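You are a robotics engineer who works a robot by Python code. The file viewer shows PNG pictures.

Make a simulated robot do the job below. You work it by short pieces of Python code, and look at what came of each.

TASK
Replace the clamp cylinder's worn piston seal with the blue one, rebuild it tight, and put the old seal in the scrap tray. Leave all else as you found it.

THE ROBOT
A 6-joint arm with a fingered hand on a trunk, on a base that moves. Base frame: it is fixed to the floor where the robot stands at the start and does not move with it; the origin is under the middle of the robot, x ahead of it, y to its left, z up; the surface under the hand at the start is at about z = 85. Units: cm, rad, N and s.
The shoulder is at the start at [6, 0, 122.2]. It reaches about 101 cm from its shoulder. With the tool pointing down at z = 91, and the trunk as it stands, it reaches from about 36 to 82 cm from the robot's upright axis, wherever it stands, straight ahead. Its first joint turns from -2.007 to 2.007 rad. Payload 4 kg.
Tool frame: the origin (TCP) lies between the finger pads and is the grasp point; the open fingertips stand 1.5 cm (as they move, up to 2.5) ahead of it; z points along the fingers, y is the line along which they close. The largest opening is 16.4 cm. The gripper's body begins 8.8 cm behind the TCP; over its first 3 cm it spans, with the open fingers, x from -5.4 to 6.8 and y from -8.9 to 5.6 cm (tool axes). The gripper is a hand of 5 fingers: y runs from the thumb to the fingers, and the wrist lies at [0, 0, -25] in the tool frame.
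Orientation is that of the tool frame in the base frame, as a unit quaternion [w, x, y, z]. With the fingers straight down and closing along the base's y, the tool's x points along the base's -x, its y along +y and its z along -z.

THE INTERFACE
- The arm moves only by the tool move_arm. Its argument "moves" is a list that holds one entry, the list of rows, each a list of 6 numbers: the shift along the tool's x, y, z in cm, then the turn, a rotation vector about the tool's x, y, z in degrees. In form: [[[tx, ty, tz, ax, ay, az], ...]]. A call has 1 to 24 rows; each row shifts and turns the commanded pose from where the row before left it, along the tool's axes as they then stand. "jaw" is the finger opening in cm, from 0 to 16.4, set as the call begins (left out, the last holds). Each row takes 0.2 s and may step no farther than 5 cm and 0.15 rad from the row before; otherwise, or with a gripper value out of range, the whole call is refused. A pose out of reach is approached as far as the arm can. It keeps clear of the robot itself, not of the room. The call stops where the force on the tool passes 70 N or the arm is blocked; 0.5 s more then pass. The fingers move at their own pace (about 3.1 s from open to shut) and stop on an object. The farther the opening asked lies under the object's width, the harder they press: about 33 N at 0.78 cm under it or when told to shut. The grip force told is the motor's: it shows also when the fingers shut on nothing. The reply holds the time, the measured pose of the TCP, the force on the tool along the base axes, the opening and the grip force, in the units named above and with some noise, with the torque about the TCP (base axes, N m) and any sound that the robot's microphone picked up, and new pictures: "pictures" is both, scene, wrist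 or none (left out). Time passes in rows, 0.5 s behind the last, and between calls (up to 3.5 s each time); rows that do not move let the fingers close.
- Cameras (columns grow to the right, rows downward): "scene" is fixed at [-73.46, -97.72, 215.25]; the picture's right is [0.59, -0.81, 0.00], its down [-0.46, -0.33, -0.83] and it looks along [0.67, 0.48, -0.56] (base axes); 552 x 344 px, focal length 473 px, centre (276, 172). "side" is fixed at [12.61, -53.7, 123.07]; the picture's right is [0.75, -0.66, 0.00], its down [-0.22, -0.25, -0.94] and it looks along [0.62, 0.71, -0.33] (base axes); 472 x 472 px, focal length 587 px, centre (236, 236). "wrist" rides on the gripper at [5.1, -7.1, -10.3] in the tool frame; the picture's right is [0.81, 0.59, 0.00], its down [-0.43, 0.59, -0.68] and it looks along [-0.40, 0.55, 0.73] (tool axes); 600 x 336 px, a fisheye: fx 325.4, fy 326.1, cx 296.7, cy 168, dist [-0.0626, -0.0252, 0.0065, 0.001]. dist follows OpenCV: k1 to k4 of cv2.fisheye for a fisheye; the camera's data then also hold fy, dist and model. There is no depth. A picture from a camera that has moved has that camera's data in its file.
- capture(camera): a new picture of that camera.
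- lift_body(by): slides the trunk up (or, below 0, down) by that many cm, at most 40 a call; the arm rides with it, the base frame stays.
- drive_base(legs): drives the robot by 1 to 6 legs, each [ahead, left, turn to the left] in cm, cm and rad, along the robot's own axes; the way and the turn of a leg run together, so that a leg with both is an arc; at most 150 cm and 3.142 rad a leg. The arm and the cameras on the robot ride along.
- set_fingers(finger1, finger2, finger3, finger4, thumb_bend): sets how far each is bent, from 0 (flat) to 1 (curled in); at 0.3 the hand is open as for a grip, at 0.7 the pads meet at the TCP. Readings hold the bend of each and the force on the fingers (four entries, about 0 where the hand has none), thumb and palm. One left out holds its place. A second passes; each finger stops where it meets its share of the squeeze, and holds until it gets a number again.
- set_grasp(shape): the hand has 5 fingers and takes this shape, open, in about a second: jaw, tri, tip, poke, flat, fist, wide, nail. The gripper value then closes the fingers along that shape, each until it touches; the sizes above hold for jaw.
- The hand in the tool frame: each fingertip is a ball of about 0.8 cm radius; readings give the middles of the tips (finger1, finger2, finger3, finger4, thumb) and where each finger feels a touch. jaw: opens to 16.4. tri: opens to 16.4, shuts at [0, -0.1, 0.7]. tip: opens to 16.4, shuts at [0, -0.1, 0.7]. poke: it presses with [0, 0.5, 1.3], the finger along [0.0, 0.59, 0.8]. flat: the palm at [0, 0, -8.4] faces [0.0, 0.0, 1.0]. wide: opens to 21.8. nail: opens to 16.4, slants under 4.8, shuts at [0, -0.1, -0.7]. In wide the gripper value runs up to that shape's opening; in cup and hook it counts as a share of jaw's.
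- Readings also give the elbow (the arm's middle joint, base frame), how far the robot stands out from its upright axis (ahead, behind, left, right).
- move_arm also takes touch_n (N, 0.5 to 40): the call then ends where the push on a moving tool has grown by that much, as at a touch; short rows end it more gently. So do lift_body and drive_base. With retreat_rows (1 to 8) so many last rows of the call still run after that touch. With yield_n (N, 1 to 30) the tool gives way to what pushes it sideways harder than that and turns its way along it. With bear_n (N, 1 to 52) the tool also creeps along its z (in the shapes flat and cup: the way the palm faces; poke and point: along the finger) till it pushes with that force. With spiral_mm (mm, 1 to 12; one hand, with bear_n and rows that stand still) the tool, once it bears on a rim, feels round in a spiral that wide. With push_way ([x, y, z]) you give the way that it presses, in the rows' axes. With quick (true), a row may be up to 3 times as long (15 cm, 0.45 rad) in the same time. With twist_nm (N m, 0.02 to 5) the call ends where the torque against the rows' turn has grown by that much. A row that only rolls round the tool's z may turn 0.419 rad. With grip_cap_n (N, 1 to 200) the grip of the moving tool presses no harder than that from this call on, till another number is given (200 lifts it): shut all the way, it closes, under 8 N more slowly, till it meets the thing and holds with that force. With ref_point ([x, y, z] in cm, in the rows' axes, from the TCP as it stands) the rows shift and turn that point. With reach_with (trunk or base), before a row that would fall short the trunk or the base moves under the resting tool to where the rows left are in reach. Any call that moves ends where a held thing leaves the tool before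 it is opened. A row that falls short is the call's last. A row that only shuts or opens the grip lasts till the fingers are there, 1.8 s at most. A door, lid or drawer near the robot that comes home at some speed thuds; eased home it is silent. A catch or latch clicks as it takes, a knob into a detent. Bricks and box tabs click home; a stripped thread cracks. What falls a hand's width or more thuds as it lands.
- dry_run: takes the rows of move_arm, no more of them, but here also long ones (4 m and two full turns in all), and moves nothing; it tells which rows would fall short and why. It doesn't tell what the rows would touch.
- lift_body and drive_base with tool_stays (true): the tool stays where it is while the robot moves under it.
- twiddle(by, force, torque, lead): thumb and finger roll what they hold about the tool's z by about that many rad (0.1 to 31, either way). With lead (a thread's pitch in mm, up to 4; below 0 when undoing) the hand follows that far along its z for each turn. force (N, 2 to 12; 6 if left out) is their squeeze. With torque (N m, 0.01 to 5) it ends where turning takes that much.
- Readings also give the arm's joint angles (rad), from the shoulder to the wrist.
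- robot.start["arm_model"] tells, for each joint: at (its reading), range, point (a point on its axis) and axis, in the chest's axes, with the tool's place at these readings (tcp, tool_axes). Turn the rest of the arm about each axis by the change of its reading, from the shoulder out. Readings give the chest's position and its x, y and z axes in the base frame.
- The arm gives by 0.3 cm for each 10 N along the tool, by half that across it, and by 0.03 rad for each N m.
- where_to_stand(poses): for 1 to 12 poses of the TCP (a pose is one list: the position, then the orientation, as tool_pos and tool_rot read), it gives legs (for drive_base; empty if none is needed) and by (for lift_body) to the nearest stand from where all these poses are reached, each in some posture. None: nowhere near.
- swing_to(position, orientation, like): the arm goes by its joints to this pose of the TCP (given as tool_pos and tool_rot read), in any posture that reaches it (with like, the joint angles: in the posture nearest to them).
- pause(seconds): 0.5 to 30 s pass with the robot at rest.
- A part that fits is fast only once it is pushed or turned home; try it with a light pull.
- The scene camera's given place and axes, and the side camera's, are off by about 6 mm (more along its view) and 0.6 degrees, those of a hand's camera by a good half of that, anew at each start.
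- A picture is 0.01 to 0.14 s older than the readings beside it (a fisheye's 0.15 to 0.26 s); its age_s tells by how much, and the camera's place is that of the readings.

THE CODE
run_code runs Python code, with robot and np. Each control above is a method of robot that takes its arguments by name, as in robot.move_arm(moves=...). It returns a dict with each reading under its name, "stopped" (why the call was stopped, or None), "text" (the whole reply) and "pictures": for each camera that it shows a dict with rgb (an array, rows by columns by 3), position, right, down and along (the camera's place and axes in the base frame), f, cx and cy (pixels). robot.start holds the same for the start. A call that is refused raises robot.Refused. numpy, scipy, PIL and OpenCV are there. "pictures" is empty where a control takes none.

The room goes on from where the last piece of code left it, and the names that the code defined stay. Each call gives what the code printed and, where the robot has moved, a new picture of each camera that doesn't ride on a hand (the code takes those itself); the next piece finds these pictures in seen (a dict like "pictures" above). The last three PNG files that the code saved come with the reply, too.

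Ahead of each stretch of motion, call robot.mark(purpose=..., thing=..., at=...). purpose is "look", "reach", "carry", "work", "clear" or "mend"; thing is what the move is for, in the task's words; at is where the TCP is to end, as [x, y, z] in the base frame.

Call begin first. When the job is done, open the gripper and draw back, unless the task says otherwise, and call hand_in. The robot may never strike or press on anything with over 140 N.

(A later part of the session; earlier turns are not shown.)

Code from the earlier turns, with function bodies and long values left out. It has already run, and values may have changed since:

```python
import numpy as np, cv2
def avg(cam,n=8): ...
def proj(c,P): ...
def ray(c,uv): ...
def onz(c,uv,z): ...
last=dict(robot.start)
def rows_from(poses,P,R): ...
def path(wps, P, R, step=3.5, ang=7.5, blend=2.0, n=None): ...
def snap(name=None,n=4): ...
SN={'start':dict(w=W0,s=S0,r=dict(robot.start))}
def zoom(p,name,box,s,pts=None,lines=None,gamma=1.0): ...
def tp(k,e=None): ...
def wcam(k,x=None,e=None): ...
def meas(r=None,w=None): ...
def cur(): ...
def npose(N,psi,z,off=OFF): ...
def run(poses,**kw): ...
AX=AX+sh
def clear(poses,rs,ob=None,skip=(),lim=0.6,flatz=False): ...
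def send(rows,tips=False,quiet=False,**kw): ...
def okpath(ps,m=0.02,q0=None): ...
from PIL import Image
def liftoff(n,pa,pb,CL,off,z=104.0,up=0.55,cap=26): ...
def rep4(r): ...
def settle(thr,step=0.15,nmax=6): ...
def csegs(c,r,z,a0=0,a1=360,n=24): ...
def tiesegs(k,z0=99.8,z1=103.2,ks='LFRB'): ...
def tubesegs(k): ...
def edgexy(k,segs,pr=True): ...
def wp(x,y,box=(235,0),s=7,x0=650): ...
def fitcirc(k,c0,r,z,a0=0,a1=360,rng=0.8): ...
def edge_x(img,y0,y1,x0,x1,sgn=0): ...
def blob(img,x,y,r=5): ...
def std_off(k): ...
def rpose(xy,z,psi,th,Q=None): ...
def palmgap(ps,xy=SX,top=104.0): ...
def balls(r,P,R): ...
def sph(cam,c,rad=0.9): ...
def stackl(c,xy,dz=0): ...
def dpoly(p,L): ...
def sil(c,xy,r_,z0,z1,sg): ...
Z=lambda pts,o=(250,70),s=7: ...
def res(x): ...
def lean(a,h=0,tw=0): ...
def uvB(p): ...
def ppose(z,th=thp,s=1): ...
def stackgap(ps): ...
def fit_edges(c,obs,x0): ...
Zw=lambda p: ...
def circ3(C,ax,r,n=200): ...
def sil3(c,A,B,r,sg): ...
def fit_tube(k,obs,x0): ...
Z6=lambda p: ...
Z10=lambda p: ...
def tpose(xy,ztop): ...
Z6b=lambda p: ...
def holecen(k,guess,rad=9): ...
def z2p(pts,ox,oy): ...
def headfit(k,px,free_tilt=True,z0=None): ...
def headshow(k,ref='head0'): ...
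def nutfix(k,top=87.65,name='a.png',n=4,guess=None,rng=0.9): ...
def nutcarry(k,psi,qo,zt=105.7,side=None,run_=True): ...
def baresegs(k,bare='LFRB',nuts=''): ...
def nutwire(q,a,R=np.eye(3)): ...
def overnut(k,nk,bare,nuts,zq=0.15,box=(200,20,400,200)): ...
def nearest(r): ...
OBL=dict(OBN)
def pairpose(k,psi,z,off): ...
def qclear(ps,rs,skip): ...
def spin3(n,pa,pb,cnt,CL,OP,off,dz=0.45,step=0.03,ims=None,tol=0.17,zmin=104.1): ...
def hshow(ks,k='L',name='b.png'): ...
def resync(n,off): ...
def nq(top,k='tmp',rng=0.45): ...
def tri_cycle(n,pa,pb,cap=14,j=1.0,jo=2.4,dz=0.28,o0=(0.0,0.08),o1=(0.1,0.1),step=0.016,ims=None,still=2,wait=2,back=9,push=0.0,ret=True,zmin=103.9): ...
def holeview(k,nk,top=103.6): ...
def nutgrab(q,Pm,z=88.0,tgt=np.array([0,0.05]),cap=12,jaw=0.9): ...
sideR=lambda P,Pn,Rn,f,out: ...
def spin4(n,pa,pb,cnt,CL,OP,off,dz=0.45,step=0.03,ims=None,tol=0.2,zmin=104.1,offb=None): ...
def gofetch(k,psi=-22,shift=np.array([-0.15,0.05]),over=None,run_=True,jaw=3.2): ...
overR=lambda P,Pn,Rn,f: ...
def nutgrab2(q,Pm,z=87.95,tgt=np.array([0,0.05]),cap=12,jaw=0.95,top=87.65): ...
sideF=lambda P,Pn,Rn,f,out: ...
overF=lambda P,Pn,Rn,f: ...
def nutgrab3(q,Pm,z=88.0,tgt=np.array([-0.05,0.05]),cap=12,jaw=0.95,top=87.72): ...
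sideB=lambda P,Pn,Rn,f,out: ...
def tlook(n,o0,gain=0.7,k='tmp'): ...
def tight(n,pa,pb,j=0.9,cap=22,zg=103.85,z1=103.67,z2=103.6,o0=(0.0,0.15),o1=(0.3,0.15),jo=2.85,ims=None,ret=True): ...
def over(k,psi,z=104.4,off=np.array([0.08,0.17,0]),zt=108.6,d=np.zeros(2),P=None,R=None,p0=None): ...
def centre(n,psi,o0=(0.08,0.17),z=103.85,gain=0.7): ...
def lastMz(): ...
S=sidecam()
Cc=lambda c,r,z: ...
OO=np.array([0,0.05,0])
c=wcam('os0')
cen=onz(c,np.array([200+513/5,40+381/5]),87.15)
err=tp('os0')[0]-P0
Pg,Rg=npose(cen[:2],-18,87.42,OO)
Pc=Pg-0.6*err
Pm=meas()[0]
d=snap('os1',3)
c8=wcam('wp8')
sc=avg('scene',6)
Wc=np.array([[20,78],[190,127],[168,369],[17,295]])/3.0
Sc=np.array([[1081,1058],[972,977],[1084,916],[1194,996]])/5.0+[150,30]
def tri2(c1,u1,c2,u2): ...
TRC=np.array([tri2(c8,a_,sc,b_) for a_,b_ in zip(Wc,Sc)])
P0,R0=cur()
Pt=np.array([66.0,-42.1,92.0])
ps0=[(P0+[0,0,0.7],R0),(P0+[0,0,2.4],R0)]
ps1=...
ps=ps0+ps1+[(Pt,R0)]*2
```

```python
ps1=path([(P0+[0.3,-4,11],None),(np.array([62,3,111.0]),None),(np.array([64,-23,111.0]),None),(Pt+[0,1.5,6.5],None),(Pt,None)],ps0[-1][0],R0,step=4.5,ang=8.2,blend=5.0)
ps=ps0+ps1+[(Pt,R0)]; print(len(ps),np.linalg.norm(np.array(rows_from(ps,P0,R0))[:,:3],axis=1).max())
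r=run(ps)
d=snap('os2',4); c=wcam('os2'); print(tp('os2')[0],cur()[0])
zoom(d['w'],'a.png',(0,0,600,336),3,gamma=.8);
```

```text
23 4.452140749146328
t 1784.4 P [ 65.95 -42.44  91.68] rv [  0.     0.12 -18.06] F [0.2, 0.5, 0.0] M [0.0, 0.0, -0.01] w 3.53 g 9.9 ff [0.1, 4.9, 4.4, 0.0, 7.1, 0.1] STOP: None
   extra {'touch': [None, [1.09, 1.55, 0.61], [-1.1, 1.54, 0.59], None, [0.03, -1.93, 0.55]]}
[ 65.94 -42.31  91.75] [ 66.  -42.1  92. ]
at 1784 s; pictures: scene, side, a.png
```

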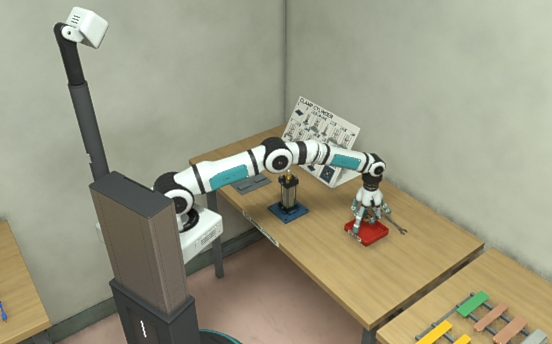

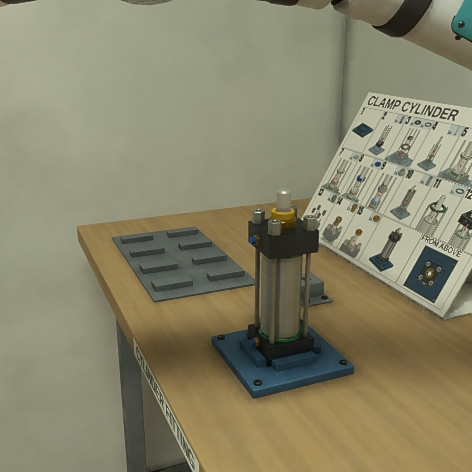

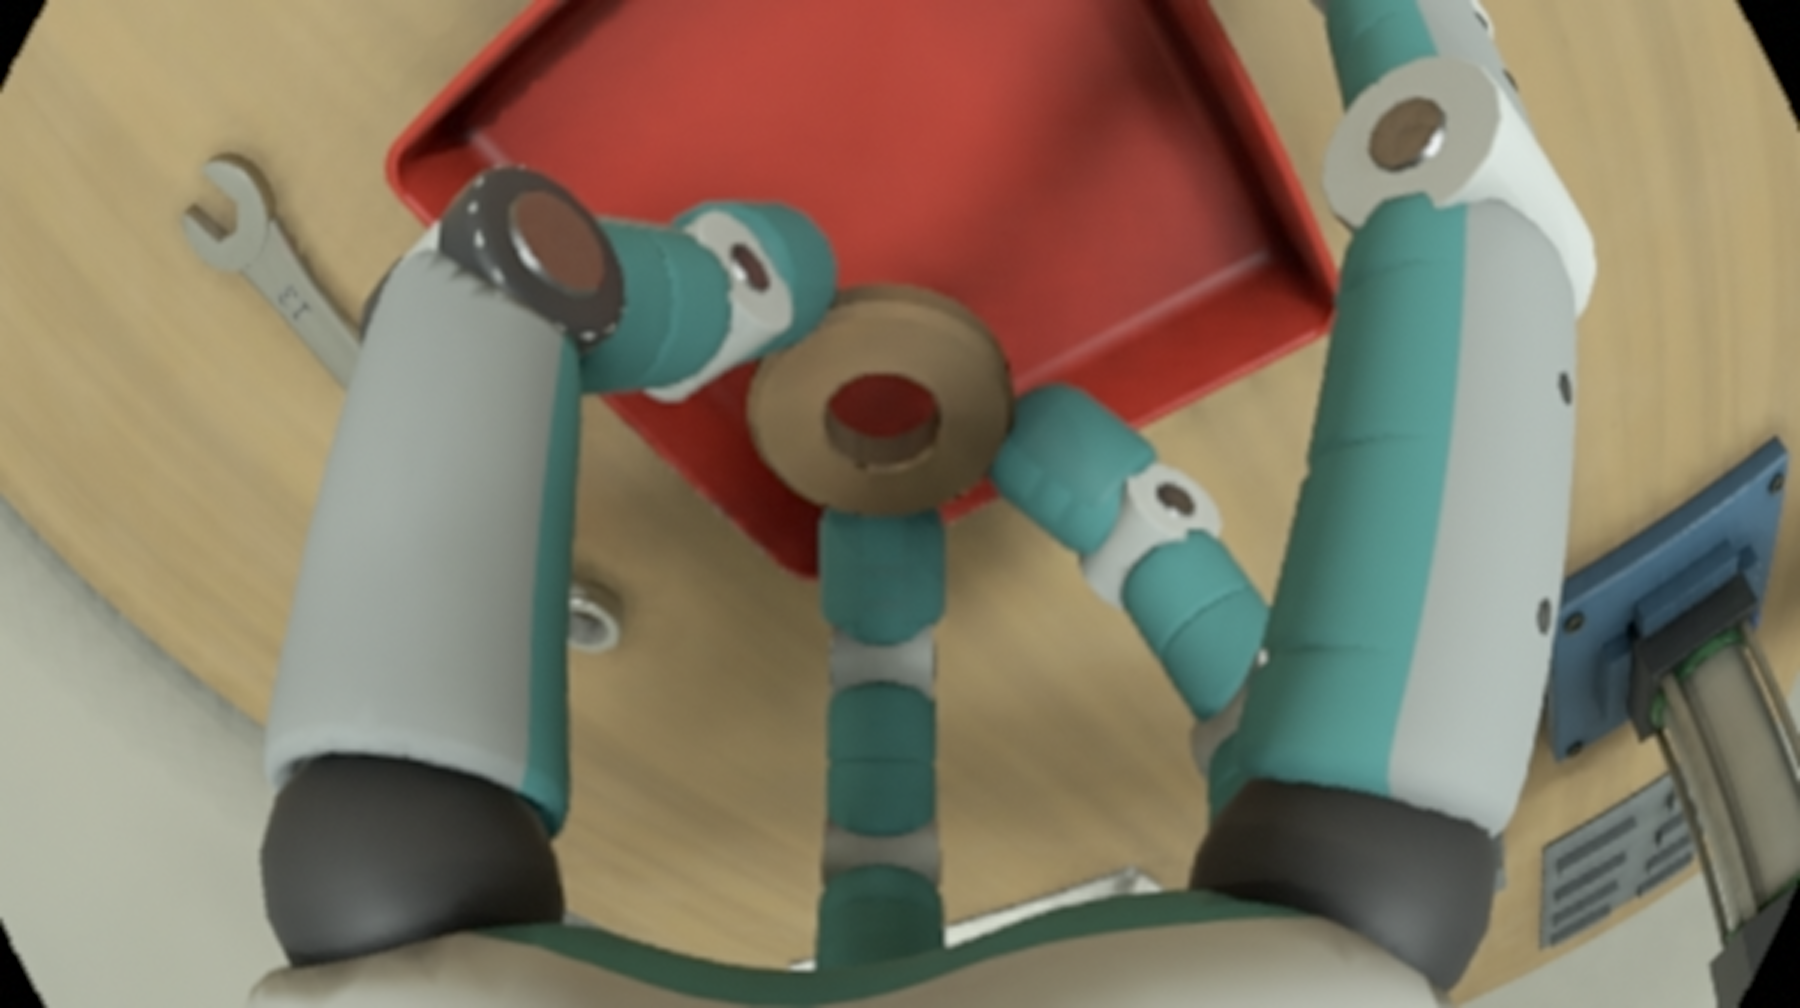

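```python
U2=np.array([[1338,315],[805,580],[388,165]])/3.0
T2=np.array([tri2(c8,a_,c,b_) for a_,b_ in zip(Wc[1:],U2)]); print(T2.round(1))
for z in (87.5,88,88.5): 
    Q=np.array([onz(c,b_,z) for b_ in U2]); print(z,Q.round(1)[:,:2].tolist(),((Q[0]+Q[2])/2).round(2))
print('floor corners',[onz(c,np.array(p)/3.0,85.5).round(1) for p in ((1268,255),(470,135))])
```

```text
[[ 60.9 -35.3  87.8]
 [ 72.6 -39.5  87.8]
 [ 68.7 -51.3  87.7]]
87.5 [[60.9, -35.1], [73.0, -39.3], [68.7, -51.4]] [ 64.79 -43.22  87.5 ]
88 [[60.8, -35.5], [72.6, -39.6], [68.4, -51.2]] [ 64.6  -43.35  88.  ]
88.5 [[60.8, -35.9], [72.1, -39.9], [68.0, -51.1]] [ 64.4  -43.49  88.5 ]
floor corners [array([ 61.3, -35.9,  85.5]), array([ 68.5, -50.5,  85.5])]
at 1784 s; pictures: none, as the robot has not moved
```

```python
robot.mark(purpose='carry',thing='old piston seal',at=[64.7,-43.25,87.1])
P0,R0=cur(); Pd=np.array([64.75,-43.1,87.35])
ps=[(P0+(Pd-P0)*np.array([.5,.5,.2]),R0),(P0+(Pd-P0)*np.array([.9,.9,.5]),R0),(P0+(Pd-P0)*np.array([1,1,.75]),R0),(P0+(Pd-P0)*np.array([1,1,.92]),R0),(Pd,R0),(Pd,R0)]
r=send(rows_from(ps,P0,R0),touch_n=3.5)
d=snap('os3',3); print(tp('os3')[0]); zoom(d['w'],'a.png',(0,0,600,336),3,gamma=.8);
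```

```text
t 1786.9 P [ 64.83 -43.2   87.08] rv [  0.     0.12 -18.06] F [-0.6, -0.2, 0.5] M [0.02, 0.01, 0.03] w 3.54 g 10.8 ff [0.0, 5.3, 4.9, 0.1, 8.0, 0.1] STOP: None
   extra {'touch': [None, [0.97, 1.47, 0.66], [-1.25, 1.52, 0.56], None, [0.11, -1.86, 0.59]]}
[ 64.72 -43.13  87.18]
at 1787 s; pictures: scene, side, a.png
```

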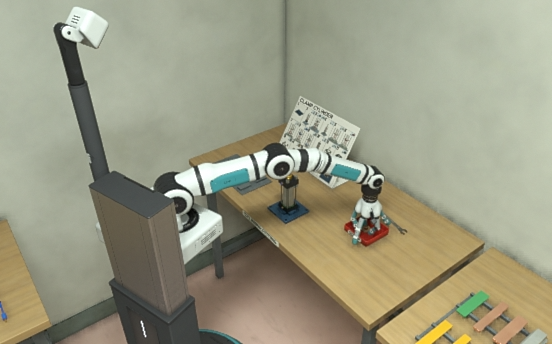

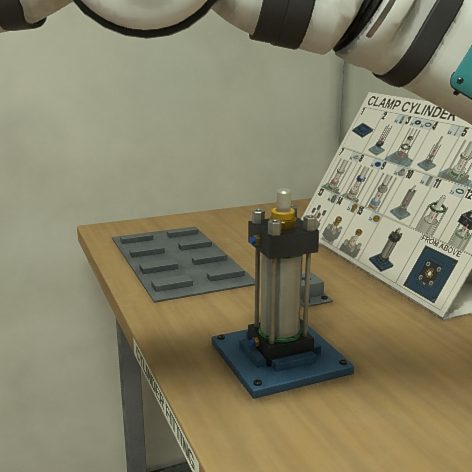

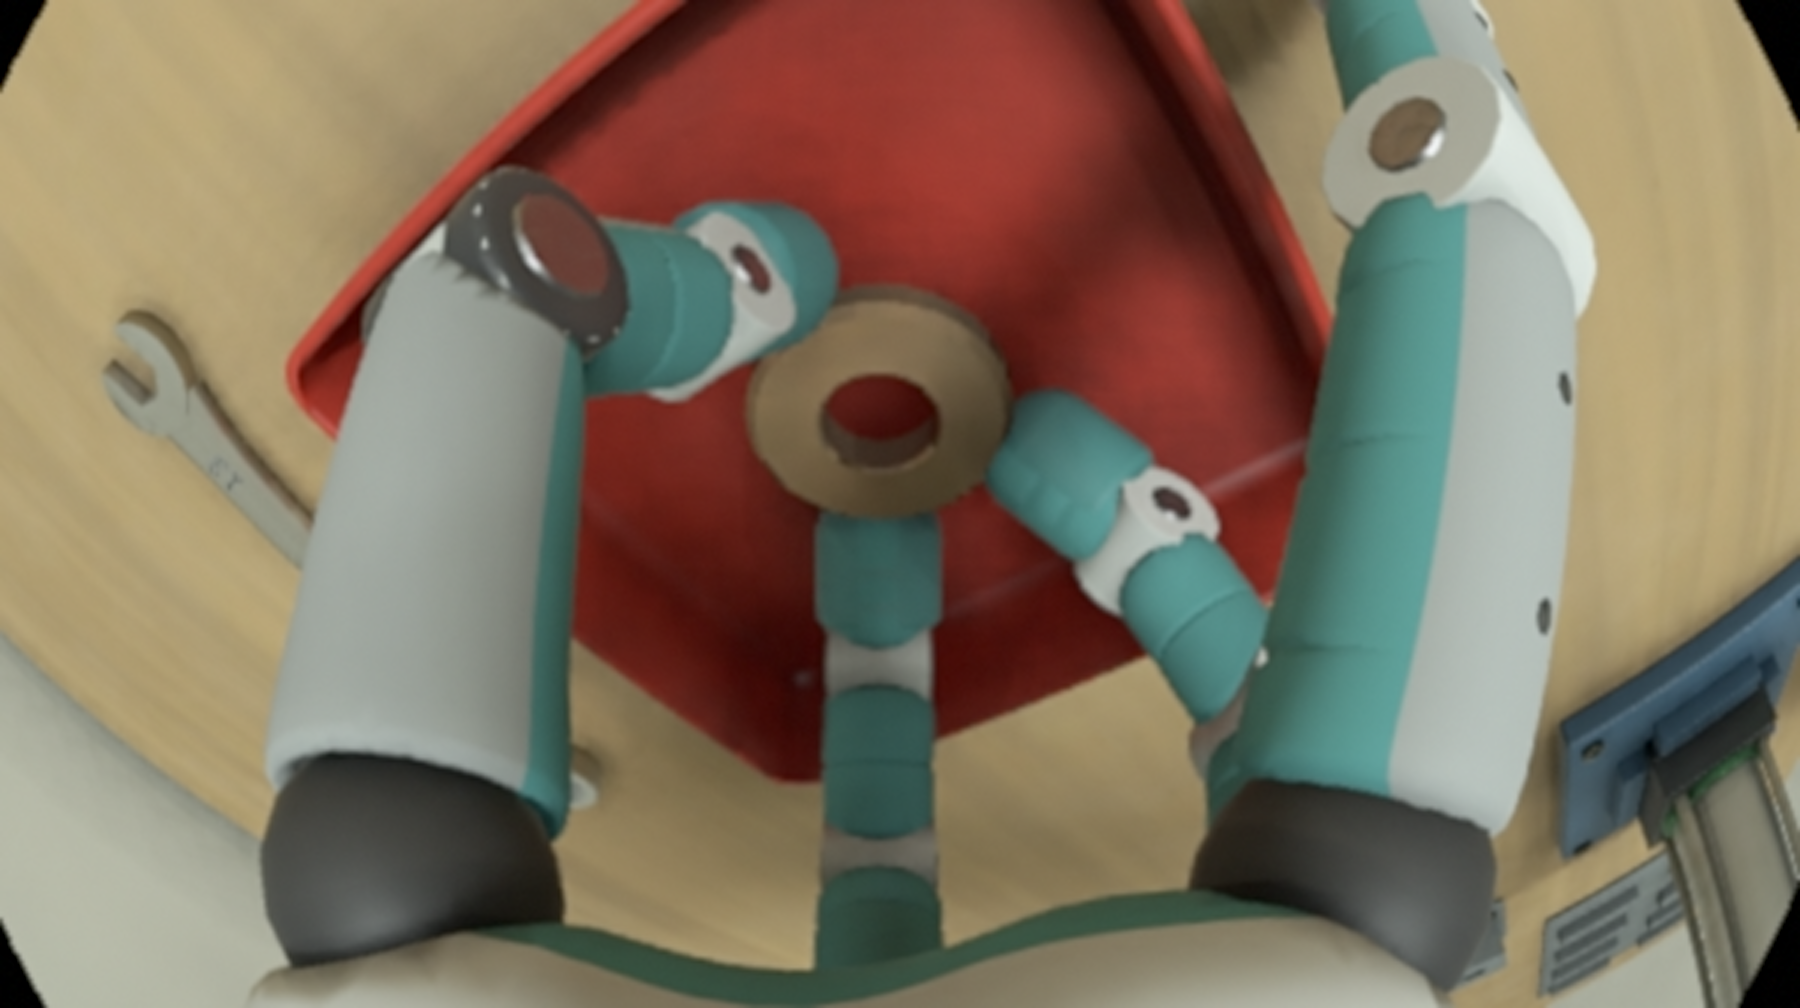

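```python
robot.mark(purpose='clear',thing='old piston seal in the scrap tray',at=[54,-39,112])
P0,R0=cur()
ps=[(P0,R0)]*3+[(P0+[0,0,0.6],R0),(P0+[0,0,2.2],R0)]
ps+=path([(P0+[0,0,8],None),(np.array([54,-39,112.0]),None)],ps[-1][0],R0,step=4.0,blend=3)+[(np.array([54,-39,112.0]),R0)]
assert okpath(ps)
r=run(ps,jaw=5.2); print(r.get('heard'))
d=snap('end',6); sc=avg('scene',6)
zoom(d['w'],'a.png',(0,0,600,336),3,gamma=.8)
st0=robot.start['pictures']['scene'] if 'scene' in robot.start['pictures'] else None
Image.fromarray(np.vstack([zoom(x,None,(180,90,552,290),4,gamma=.8) for x in (st0,sc)])).save('b.png')
Image.fromarray(np.hstack([zoom(x,None,(90,170,400,410),3,gamma=.8) for x in (SN['start']['s'],d['s'])])).save('c.png')
```

```text
joint margin [1.28 0.9  0.73 2.86 0.25 1.07] max step 0.13 end [ 0.68  0.59  1.39 -0.    1.16 -1.93]
t 1791.1 P [ 54.35 -39.03 111.87] rv [  0.     0.12 -18.06] F [-1.0, -0.9, 1.0] M [0.03, 0.01, 0.01] w 5.01 g 0.1 ff [0.0, 0.0, 0.0, 0.0, 0.0, 0.0] STOP: None
None
at 1791 s; pictures: scene, side, a.png, b.png, c.png
```

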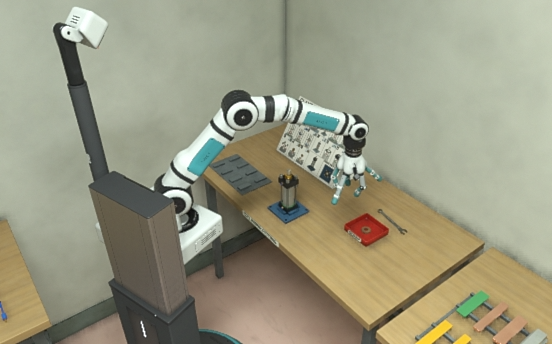

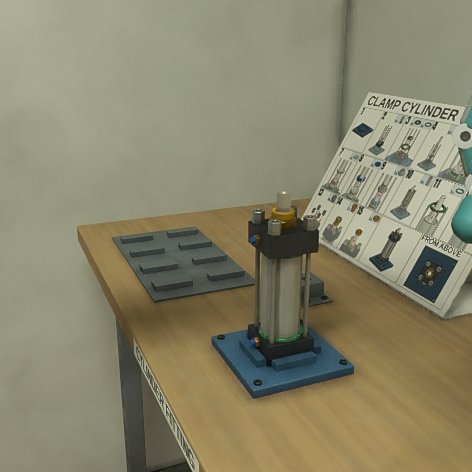

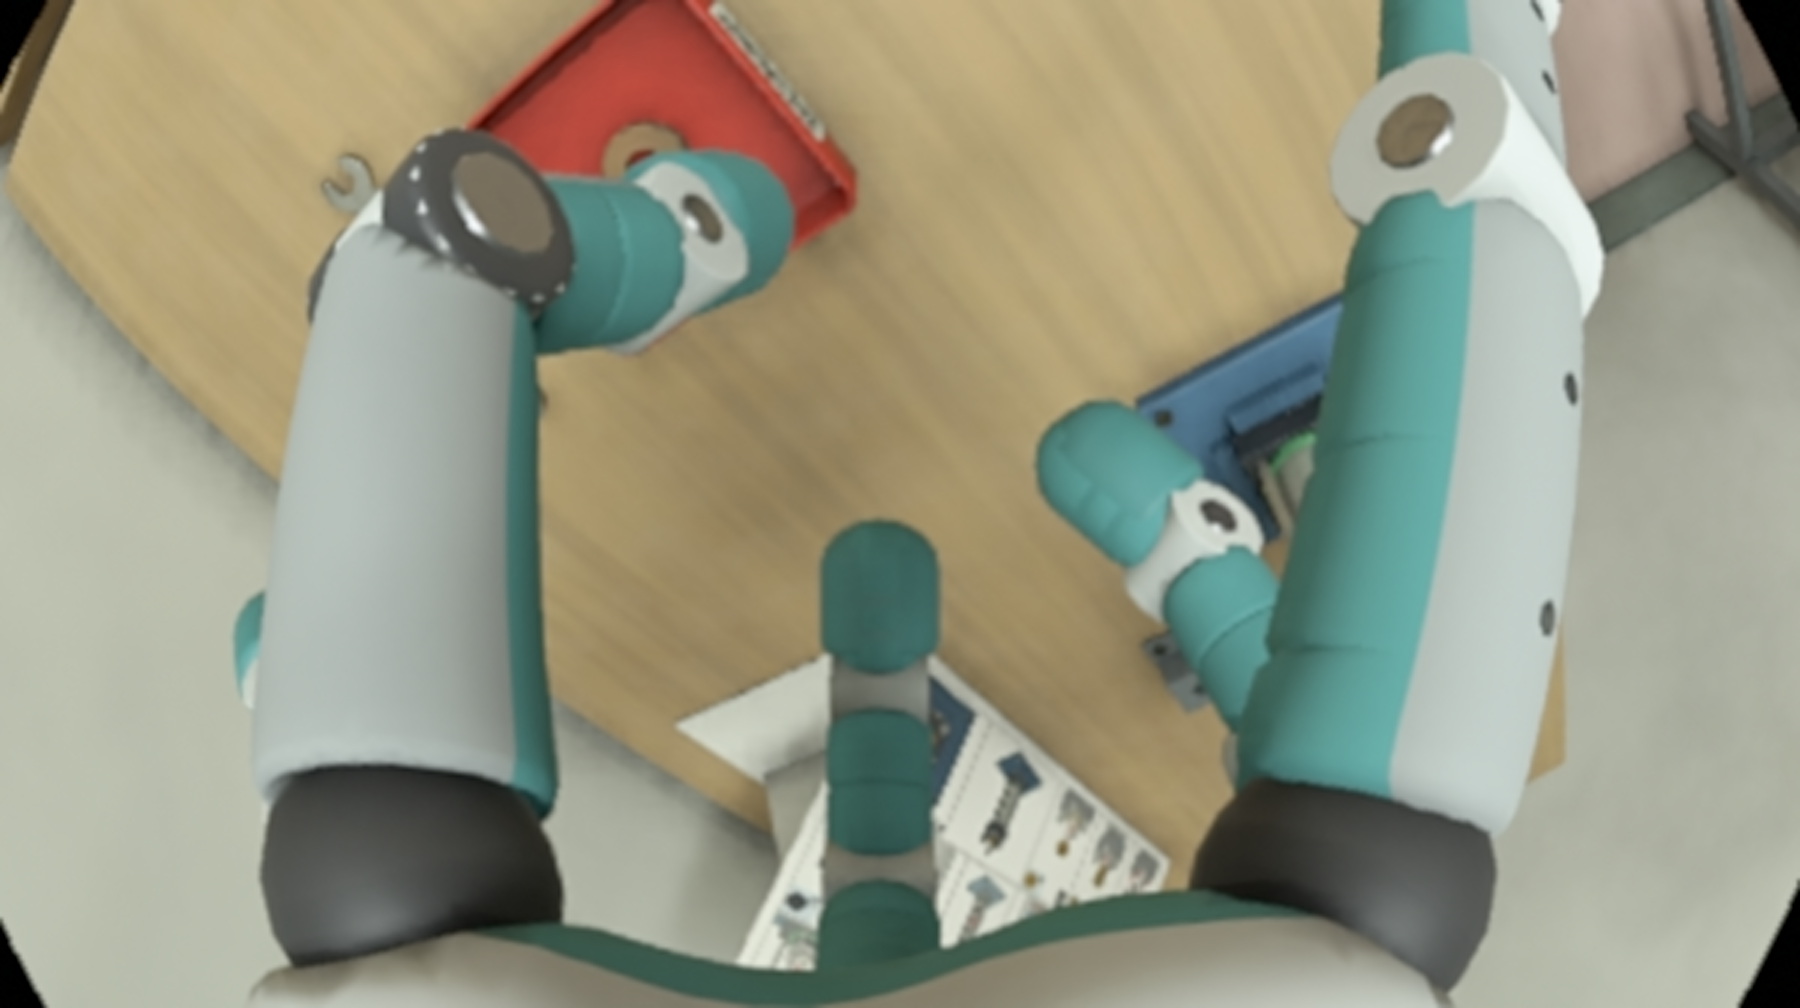

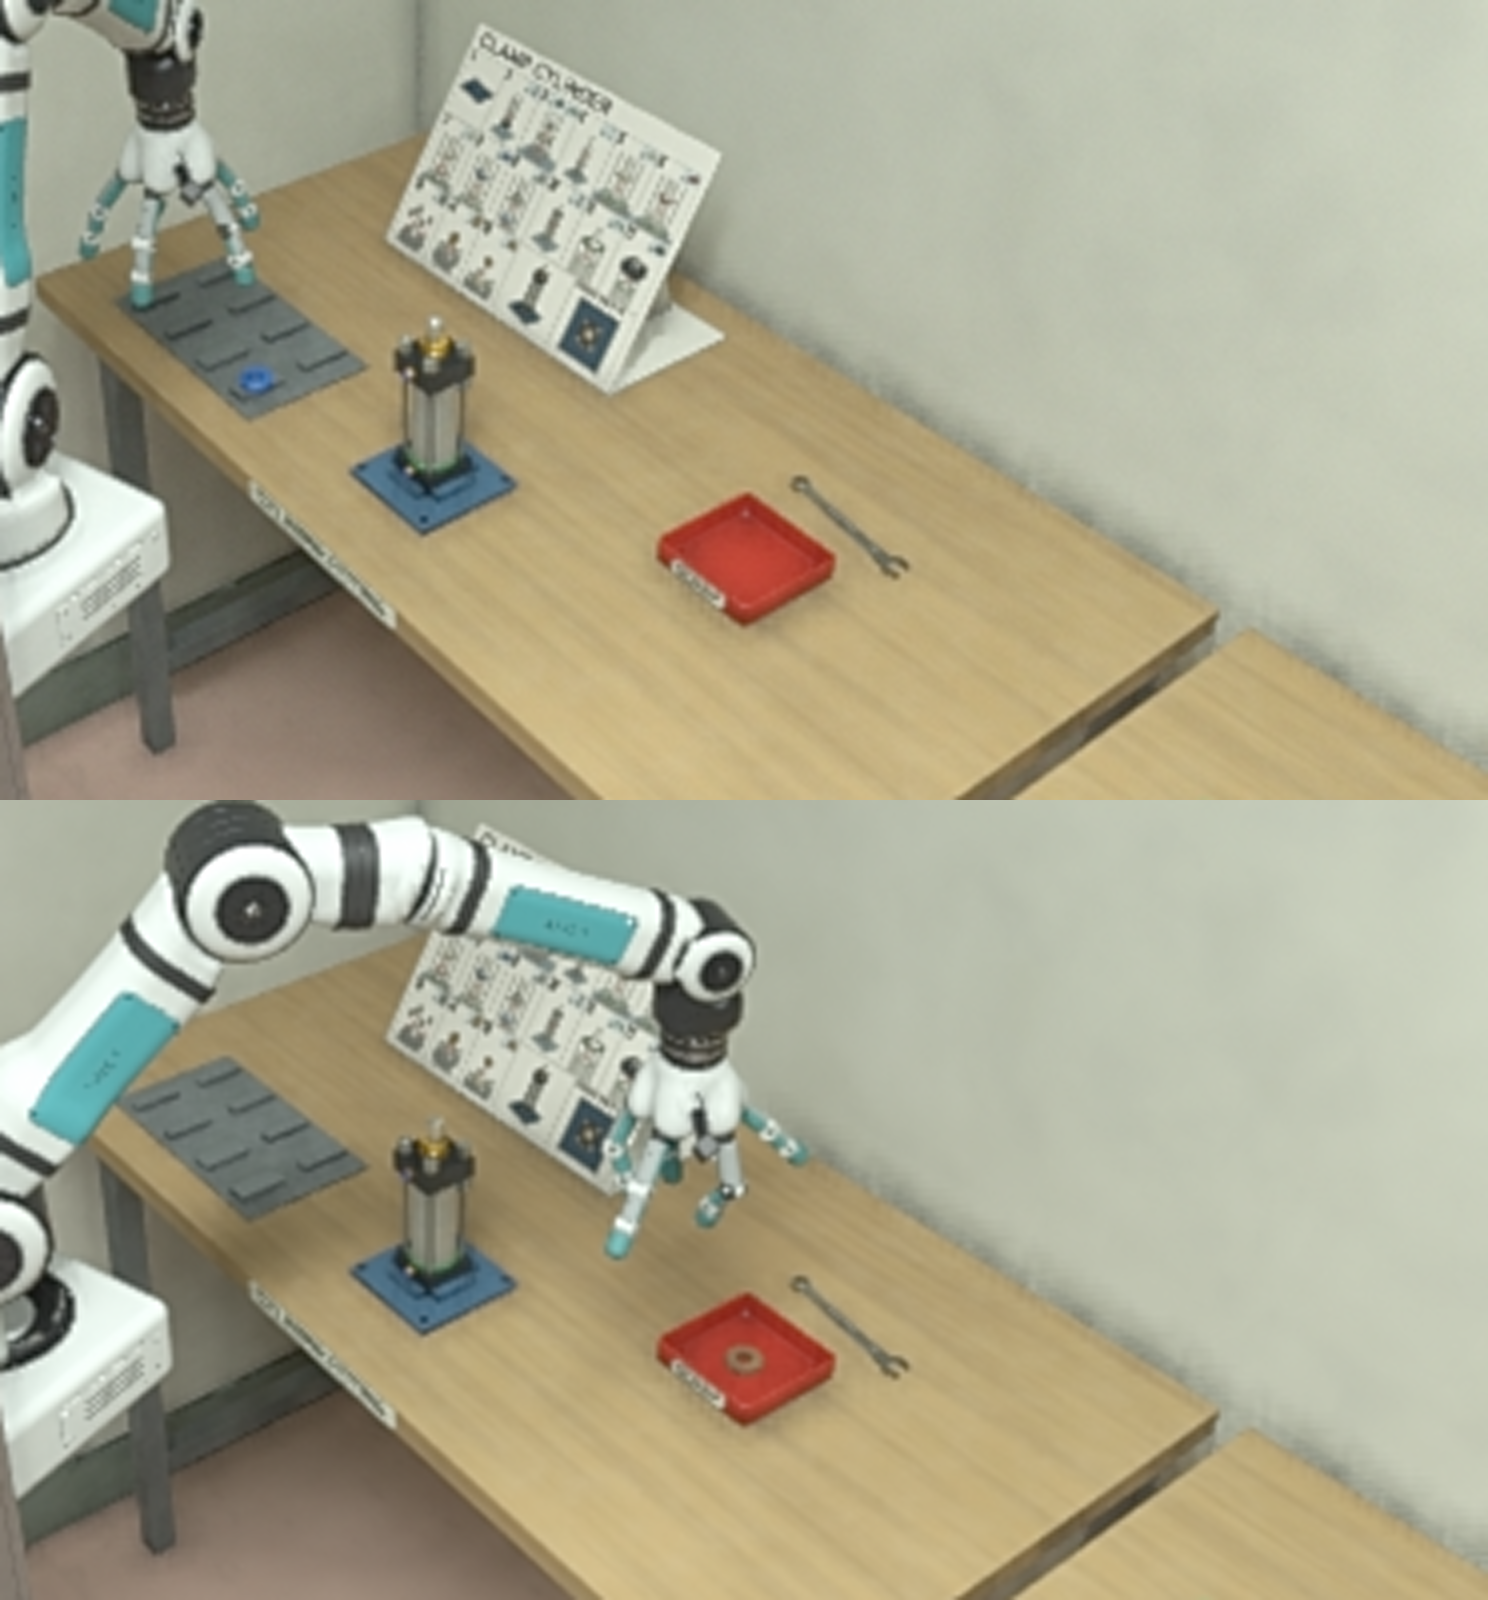

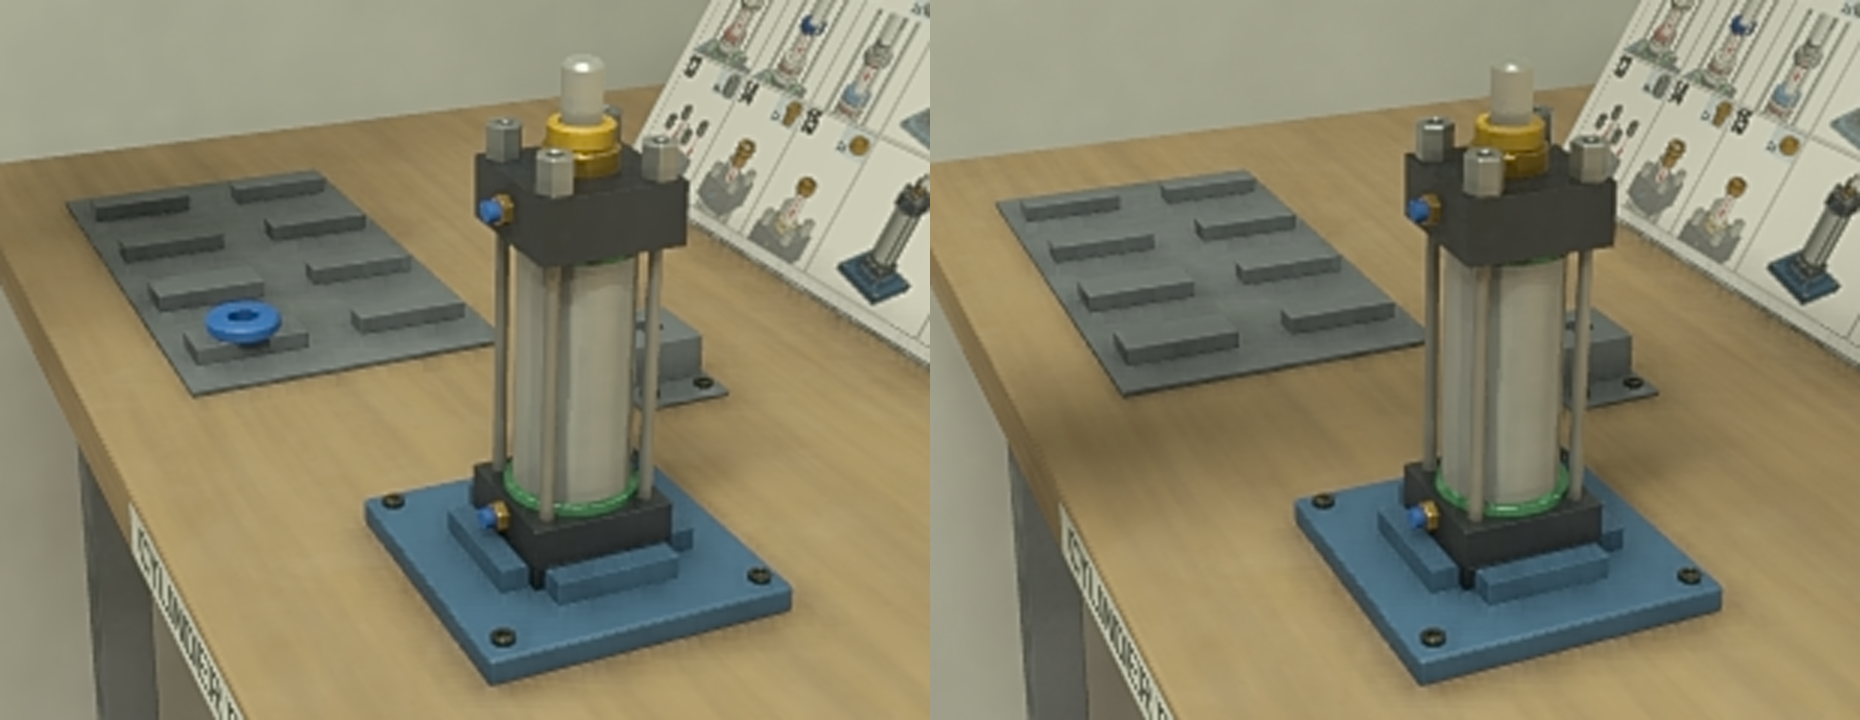

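```python
u=proj(S,np.r_[AX[:2],104.3])[0].astype(int); e=avg('side',12)
ims=[zoom(x,None,(u[0]-36,u[1]-26,u[0]+36,u[1]+34),8,gamma=1.0) for x in (SN['start']['s'],SN['os0']['s'],e)]
im=np.hstack(ims).astype(np.float32); im=np.clip((im-70)*2.2,0,255).astype(np.uint8); Image.fromarray(im).save('a.png')
```

```text
at 1791 s; pictures: a.png
```

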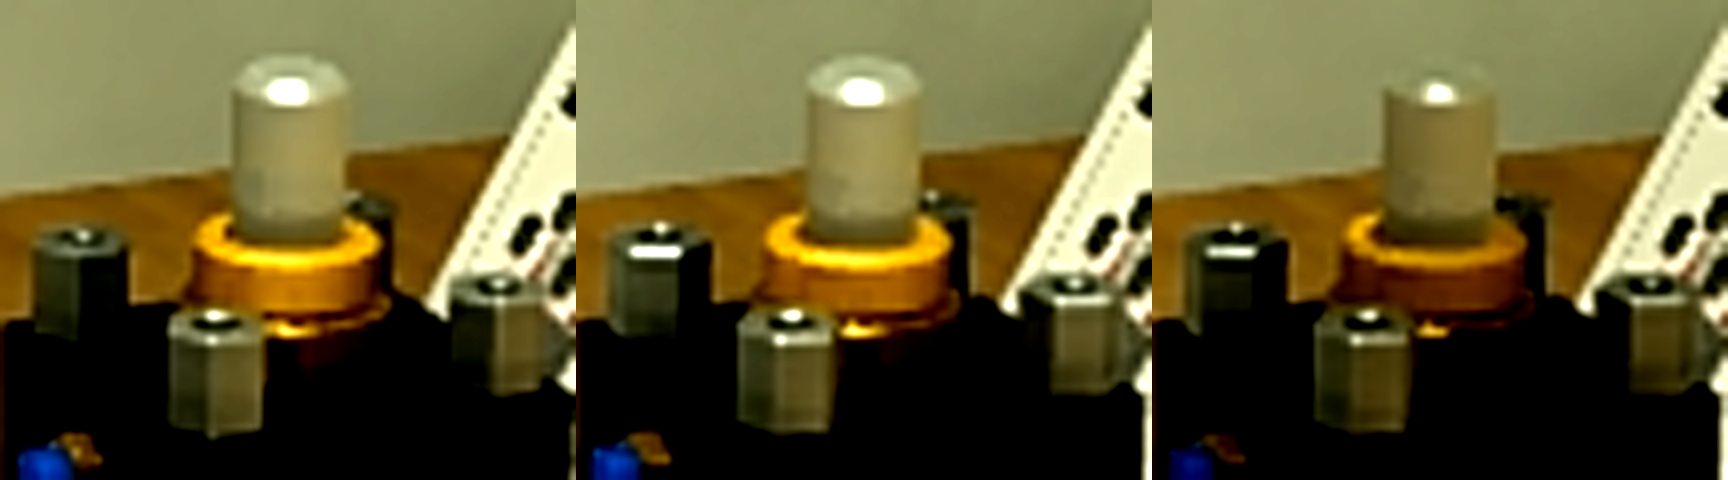

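Request:
hand_in()

```text
Handed in.
```

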